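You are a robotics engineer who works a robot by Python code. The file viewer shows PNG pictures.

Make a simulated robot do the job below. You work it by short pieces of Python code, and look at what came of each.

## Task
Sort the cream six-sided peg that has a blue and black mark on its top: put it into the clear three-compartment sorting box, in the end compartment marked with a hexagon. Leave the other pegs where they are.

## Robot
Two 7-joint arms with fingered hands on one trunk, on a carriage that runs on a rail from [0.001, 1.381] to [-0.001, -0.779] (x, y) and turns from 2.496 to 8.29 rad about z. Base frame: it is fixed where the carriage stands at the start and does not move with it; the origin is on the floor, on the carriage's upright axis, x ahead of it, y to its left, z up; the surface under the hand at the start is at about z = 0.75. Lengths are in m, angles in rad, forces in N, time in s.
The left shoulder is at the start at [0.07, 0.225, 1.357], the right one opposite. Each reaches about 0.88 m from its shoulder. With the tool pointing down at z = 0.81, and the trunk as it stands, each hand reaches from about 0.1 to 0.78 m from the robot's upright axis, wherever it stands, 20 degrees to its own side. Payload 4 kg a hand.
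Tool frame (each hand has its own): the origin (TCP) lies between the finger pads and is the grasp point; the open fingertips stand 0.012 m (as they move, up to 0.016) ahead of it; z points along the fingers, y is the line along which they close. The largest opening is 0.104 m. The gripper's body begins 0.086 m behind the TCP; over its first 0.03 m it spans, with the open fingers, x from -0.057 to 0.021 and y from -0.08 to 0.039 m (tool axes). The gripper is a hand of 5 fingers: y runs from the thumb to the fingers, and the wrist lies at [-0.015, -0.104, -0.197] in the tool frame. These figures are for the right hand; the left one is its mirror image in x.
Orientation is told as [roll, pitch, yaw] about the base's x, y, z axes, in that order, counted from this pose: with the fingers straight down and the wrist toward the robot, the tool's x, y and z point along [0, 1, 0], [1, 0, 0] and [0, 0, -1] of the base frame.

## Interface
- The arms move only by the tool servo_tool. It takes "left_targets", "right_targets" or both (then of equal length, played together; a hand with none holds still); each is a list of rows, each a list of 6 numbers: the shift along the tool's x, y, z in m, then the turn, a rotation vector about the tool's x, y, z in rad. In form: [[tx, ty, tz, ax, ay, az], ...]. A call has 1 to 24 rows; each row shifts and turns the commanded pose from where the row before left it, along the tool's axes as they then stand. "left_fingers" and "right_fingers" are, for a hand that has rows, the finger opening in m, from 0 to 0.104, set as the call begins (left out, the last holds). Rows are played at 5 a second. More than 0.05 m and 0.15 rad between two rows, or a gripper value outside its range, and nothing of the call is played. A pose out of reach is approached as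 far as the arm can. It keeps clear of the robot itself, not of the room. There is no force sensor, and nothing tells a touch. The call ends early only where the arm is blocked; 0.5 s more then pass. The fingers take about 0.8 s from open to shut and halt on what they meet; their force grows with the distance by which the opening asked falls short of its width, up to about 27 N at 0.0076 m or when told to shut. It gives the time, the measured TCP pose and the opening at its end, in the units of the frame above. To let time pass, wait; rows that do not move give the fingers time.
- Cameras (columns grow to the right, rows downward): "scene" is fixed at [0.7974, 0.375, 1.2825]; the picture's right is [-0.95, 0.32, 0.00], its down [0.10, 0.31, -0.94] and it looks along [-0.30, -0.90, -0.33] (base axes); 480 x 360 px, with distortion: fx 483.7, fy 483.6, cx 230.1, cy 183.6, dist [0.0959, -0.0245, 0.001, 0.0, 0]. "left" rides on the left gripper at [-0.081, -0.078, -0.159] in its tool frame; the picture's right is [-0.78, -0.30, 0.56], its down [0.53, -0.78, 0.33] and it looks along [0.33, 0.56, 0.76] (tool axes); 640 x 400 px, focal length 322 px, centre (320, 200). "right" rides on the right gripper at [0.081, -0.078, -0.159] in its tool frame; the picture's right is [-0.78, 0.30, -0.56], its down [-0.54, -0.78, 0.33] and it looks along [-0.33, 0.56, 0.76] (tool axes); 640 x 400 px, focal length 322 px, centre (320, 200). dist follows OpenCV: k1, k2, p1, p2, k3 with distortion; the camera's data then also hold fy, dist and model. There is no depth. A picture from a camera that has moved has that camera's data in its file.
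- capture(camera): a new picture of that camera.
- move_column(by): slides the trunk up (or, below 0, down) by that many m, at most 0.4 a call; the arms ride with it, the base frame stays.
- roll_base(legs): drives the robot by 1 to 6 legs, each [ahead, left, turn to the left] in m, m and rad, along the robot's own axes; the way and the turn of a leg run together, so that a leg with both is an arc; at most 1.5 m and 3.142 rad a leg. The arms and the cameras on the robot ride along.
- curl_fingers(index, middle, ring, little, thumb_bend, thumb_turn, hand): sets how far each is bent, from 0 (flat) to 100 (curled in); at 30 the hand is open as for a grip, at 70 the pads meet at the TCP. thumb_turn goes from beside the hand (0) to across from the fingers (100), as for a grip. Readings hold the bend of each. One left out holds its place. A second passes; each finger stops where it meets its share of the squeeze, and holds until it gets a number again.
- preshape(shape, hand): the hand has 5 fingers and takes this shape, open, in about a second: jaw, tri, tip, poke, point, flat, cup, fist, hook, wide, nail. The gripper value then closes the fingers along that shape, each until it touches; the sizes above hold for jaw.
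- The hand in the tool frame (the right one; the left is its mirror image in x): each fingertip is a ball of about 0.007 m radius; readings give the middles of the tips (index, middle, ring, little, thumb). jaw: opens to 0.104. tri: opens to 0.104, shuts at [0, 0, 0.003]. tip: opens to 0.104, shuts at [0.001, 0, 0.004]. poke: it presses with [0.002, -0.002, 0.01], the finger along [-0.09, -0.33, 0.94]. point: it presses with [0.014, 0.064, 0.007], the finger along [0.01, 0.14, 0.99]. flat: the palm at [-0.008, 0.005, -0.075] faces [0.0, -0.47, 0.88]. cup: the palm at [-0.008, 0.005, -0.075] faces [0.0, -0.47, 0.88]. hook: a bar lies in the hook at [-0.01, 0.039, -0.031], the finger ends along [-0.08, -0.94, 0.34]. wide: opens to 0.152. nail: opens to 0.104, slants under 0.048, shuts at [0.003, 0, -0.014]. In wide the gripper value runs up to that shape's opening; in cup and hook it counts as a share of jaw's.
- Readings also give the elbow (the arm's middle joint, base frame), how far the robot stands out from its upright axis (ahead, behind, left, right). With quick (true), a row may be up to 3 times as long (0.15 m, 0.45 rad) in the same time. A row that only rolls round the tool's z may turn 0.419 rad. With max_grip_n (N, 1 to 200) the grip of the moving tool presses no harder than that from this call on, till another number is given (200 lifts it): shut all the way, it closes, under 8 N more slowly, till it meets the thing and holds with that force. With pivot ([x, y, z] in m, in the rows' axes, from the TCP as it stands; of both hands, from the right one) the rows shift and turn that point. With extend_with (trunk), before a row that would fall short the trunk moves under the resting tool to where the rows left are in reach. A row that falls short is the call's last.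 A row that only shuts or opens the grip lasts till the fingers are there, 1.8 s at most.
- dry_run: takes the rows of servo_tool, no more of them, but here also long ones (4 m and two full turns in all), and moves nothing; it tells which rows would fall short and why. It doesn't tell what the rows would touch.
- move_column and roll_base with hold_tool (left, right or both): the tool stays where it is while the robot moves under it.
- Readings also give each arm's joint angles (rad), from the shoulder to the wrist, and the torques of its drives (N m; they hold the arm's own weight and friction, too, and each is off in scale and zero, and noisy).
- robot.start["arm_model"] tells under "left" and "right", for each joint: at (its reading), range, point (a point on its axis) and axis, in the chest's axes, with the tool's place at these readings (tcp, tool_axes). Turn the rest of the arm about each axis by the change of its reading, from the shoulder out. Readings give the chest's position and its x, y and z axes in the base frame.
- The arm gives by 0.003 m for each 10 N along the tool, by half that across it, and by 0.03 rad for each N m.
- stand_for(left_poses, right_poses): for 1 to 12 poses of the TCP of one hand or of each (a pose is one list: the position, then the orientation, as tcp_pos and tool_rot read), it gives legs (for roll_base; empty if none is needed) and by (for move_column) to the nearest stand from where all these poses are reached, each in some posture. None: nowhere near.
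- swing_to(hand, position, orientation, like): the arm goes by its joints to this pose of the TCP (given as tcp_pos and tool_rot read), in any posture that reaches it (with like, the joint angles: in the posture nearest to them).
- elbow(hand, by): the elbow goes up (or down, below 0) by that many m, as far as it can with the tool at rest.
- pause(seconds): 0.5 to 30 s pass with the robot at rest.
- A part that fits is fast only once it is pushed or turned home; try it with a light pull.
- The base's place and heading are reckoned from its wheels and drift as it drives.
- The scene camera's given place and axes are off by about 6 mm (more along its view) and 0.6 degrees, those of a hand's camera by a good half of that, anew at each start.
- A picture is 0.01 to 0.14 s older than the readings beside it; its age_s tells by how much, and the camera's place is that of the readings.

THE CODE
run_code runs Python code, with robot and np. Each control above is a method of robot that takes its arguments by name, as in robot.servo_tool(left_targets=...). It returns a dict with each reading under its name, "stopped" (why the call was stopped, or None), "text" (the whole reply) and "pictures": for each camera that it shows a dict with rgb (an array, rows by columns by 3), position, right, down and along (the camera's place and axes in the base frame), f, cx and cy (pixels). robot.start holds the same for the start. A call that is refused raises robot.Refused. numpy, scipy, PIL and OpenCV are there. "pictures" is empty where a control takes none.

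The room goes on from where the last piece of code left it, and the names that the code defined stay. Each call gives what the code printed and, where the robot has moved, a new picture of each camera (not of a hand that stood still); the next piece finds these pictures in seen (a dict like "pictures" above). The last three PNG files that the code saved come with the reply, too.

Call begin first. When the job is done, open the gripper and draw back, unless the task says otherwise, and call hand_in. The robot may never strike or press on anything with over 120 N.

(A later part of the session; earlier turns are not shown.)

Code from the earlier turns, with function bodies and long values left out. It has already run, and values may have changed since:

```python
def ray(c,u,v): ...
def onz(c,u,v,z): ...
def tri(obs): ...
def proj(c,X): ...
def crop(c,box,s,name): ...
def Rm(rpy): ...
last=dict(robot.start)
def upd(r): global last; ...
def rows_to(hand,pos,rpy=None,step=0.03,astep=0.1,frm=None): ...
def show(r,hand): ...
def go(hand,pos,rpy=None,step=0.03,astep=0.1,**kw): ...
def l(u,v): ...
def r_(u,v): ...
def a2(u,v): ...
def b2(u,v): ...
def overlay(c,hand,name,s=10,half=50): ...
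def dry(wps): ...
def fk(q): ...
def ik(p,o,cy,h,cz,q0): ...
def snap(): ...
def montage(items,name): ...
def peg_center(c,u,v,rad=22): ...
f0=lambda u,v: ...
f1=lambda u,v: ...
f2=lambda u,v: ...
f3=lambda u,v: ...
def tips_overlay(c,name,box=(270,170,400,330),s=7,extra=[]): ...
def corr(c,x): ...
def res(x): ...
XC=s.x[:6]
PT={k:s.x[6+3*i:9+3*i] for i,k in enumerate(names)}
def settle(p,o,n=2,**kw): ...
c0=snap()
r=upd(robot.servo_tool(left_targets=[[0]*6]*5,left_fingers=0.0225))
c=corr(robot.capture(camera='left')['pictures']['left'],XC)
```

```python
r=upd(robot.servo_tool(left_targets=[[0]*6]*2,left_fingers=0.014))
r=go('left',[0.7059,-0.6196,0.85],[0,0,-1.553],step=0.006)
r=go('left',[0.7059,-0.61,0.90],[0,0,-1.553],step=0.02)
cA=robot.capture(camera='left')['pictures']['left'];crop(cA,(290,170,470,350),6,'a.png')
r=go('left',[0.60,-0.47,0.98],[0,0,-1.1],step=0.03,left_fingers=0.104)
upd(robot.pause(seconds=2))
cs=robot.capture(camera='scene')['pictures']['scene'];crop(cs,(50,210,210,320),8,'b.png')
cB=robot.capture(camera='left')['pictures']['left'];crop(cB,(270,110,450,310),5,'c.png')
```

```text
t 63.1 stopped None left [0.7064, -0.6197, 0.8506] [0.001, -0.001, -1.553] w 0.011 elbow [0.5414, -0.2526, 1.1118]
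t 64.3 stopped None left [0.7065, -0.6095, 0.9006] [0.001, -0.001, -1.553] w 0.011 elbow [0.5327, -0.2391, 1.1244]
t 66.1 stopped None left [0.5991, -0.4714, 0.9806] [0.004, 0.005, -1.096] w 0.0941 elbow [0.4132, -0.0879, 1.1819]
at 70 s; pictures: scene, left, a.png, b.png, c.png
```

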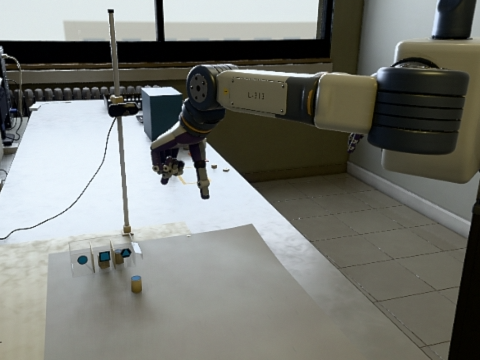

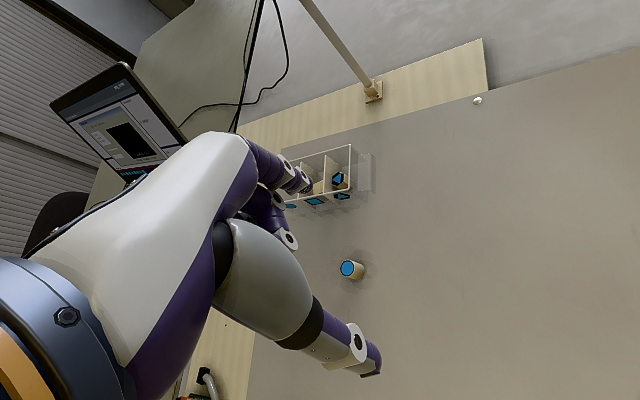

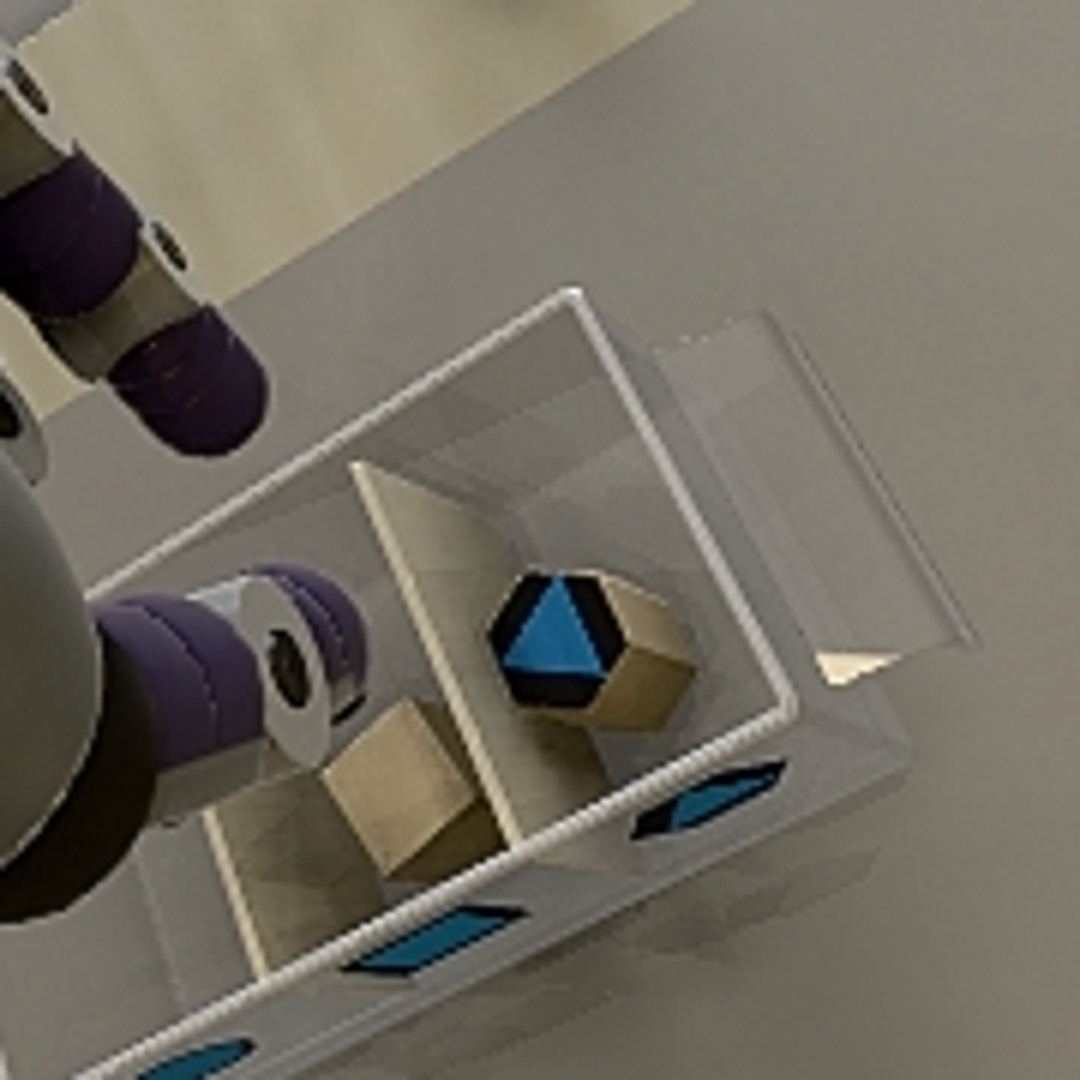

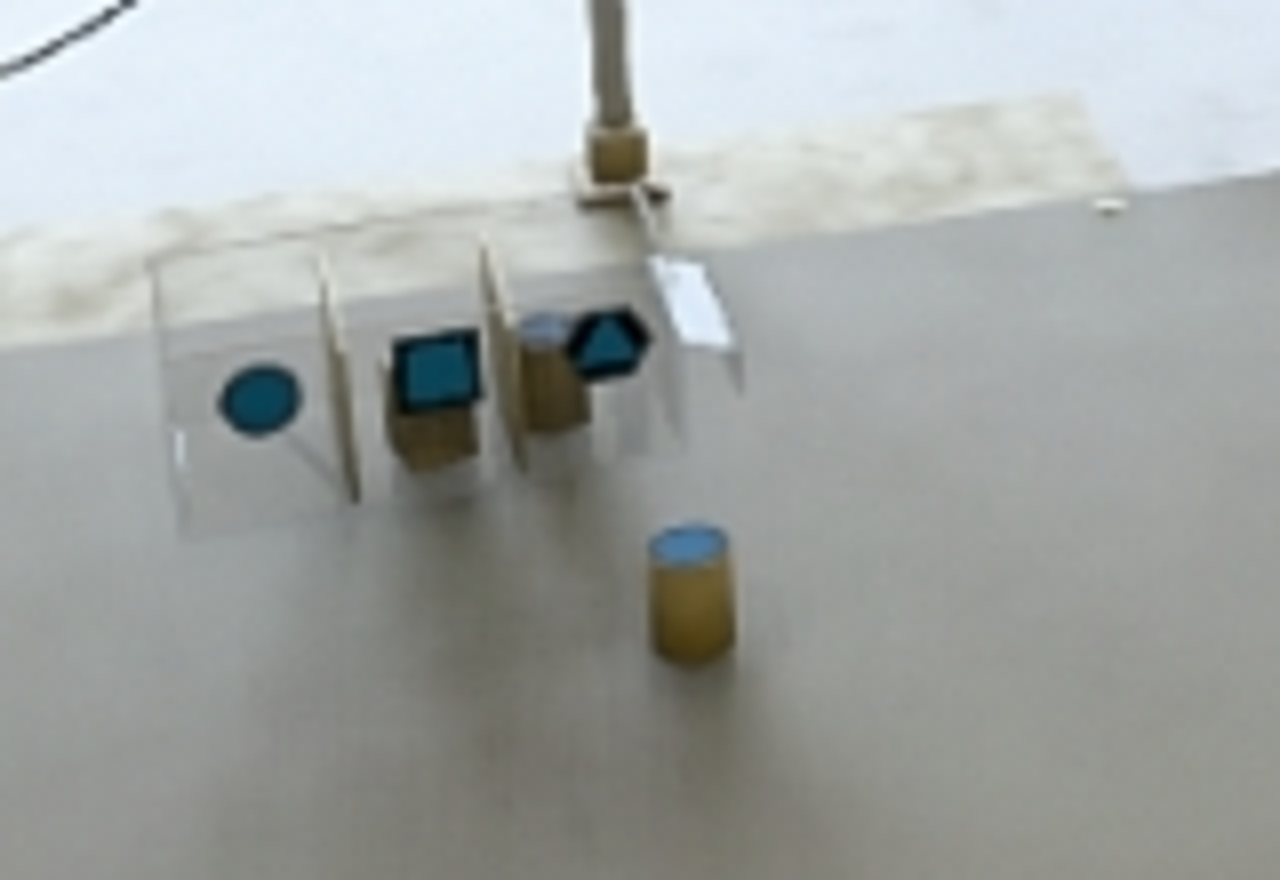

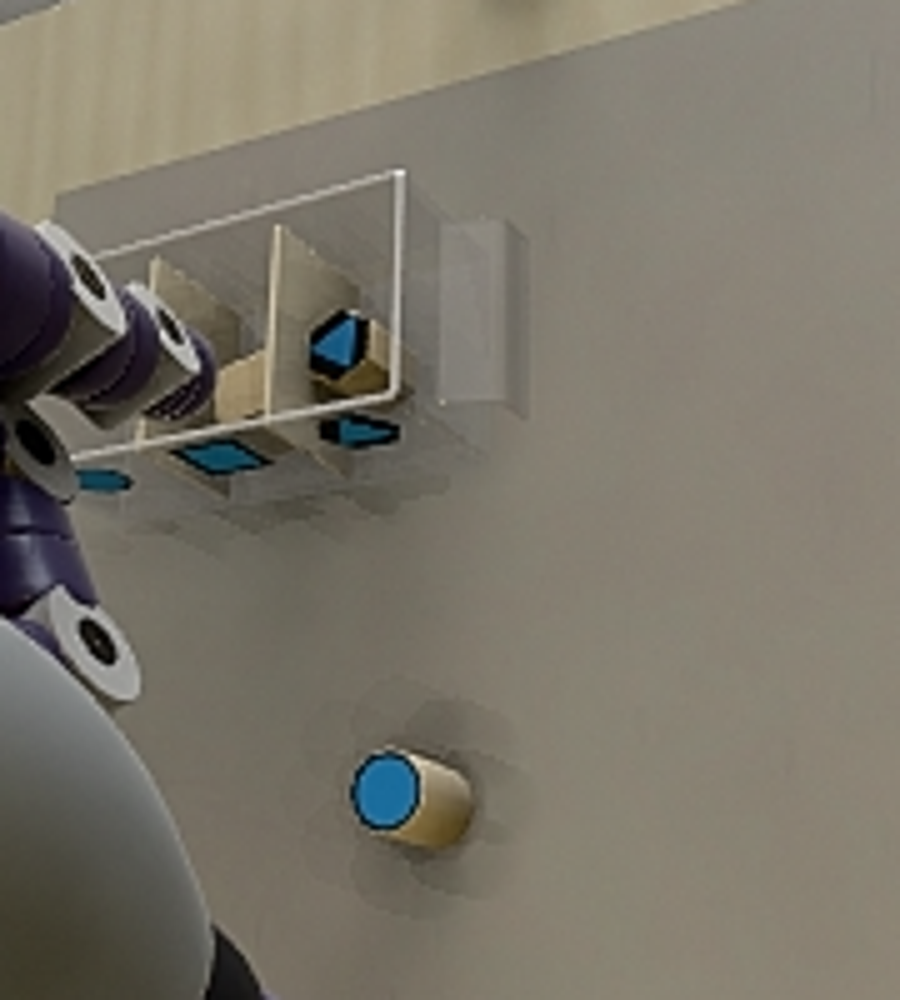

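Request:
hand_in()

```text
Handed in.
```

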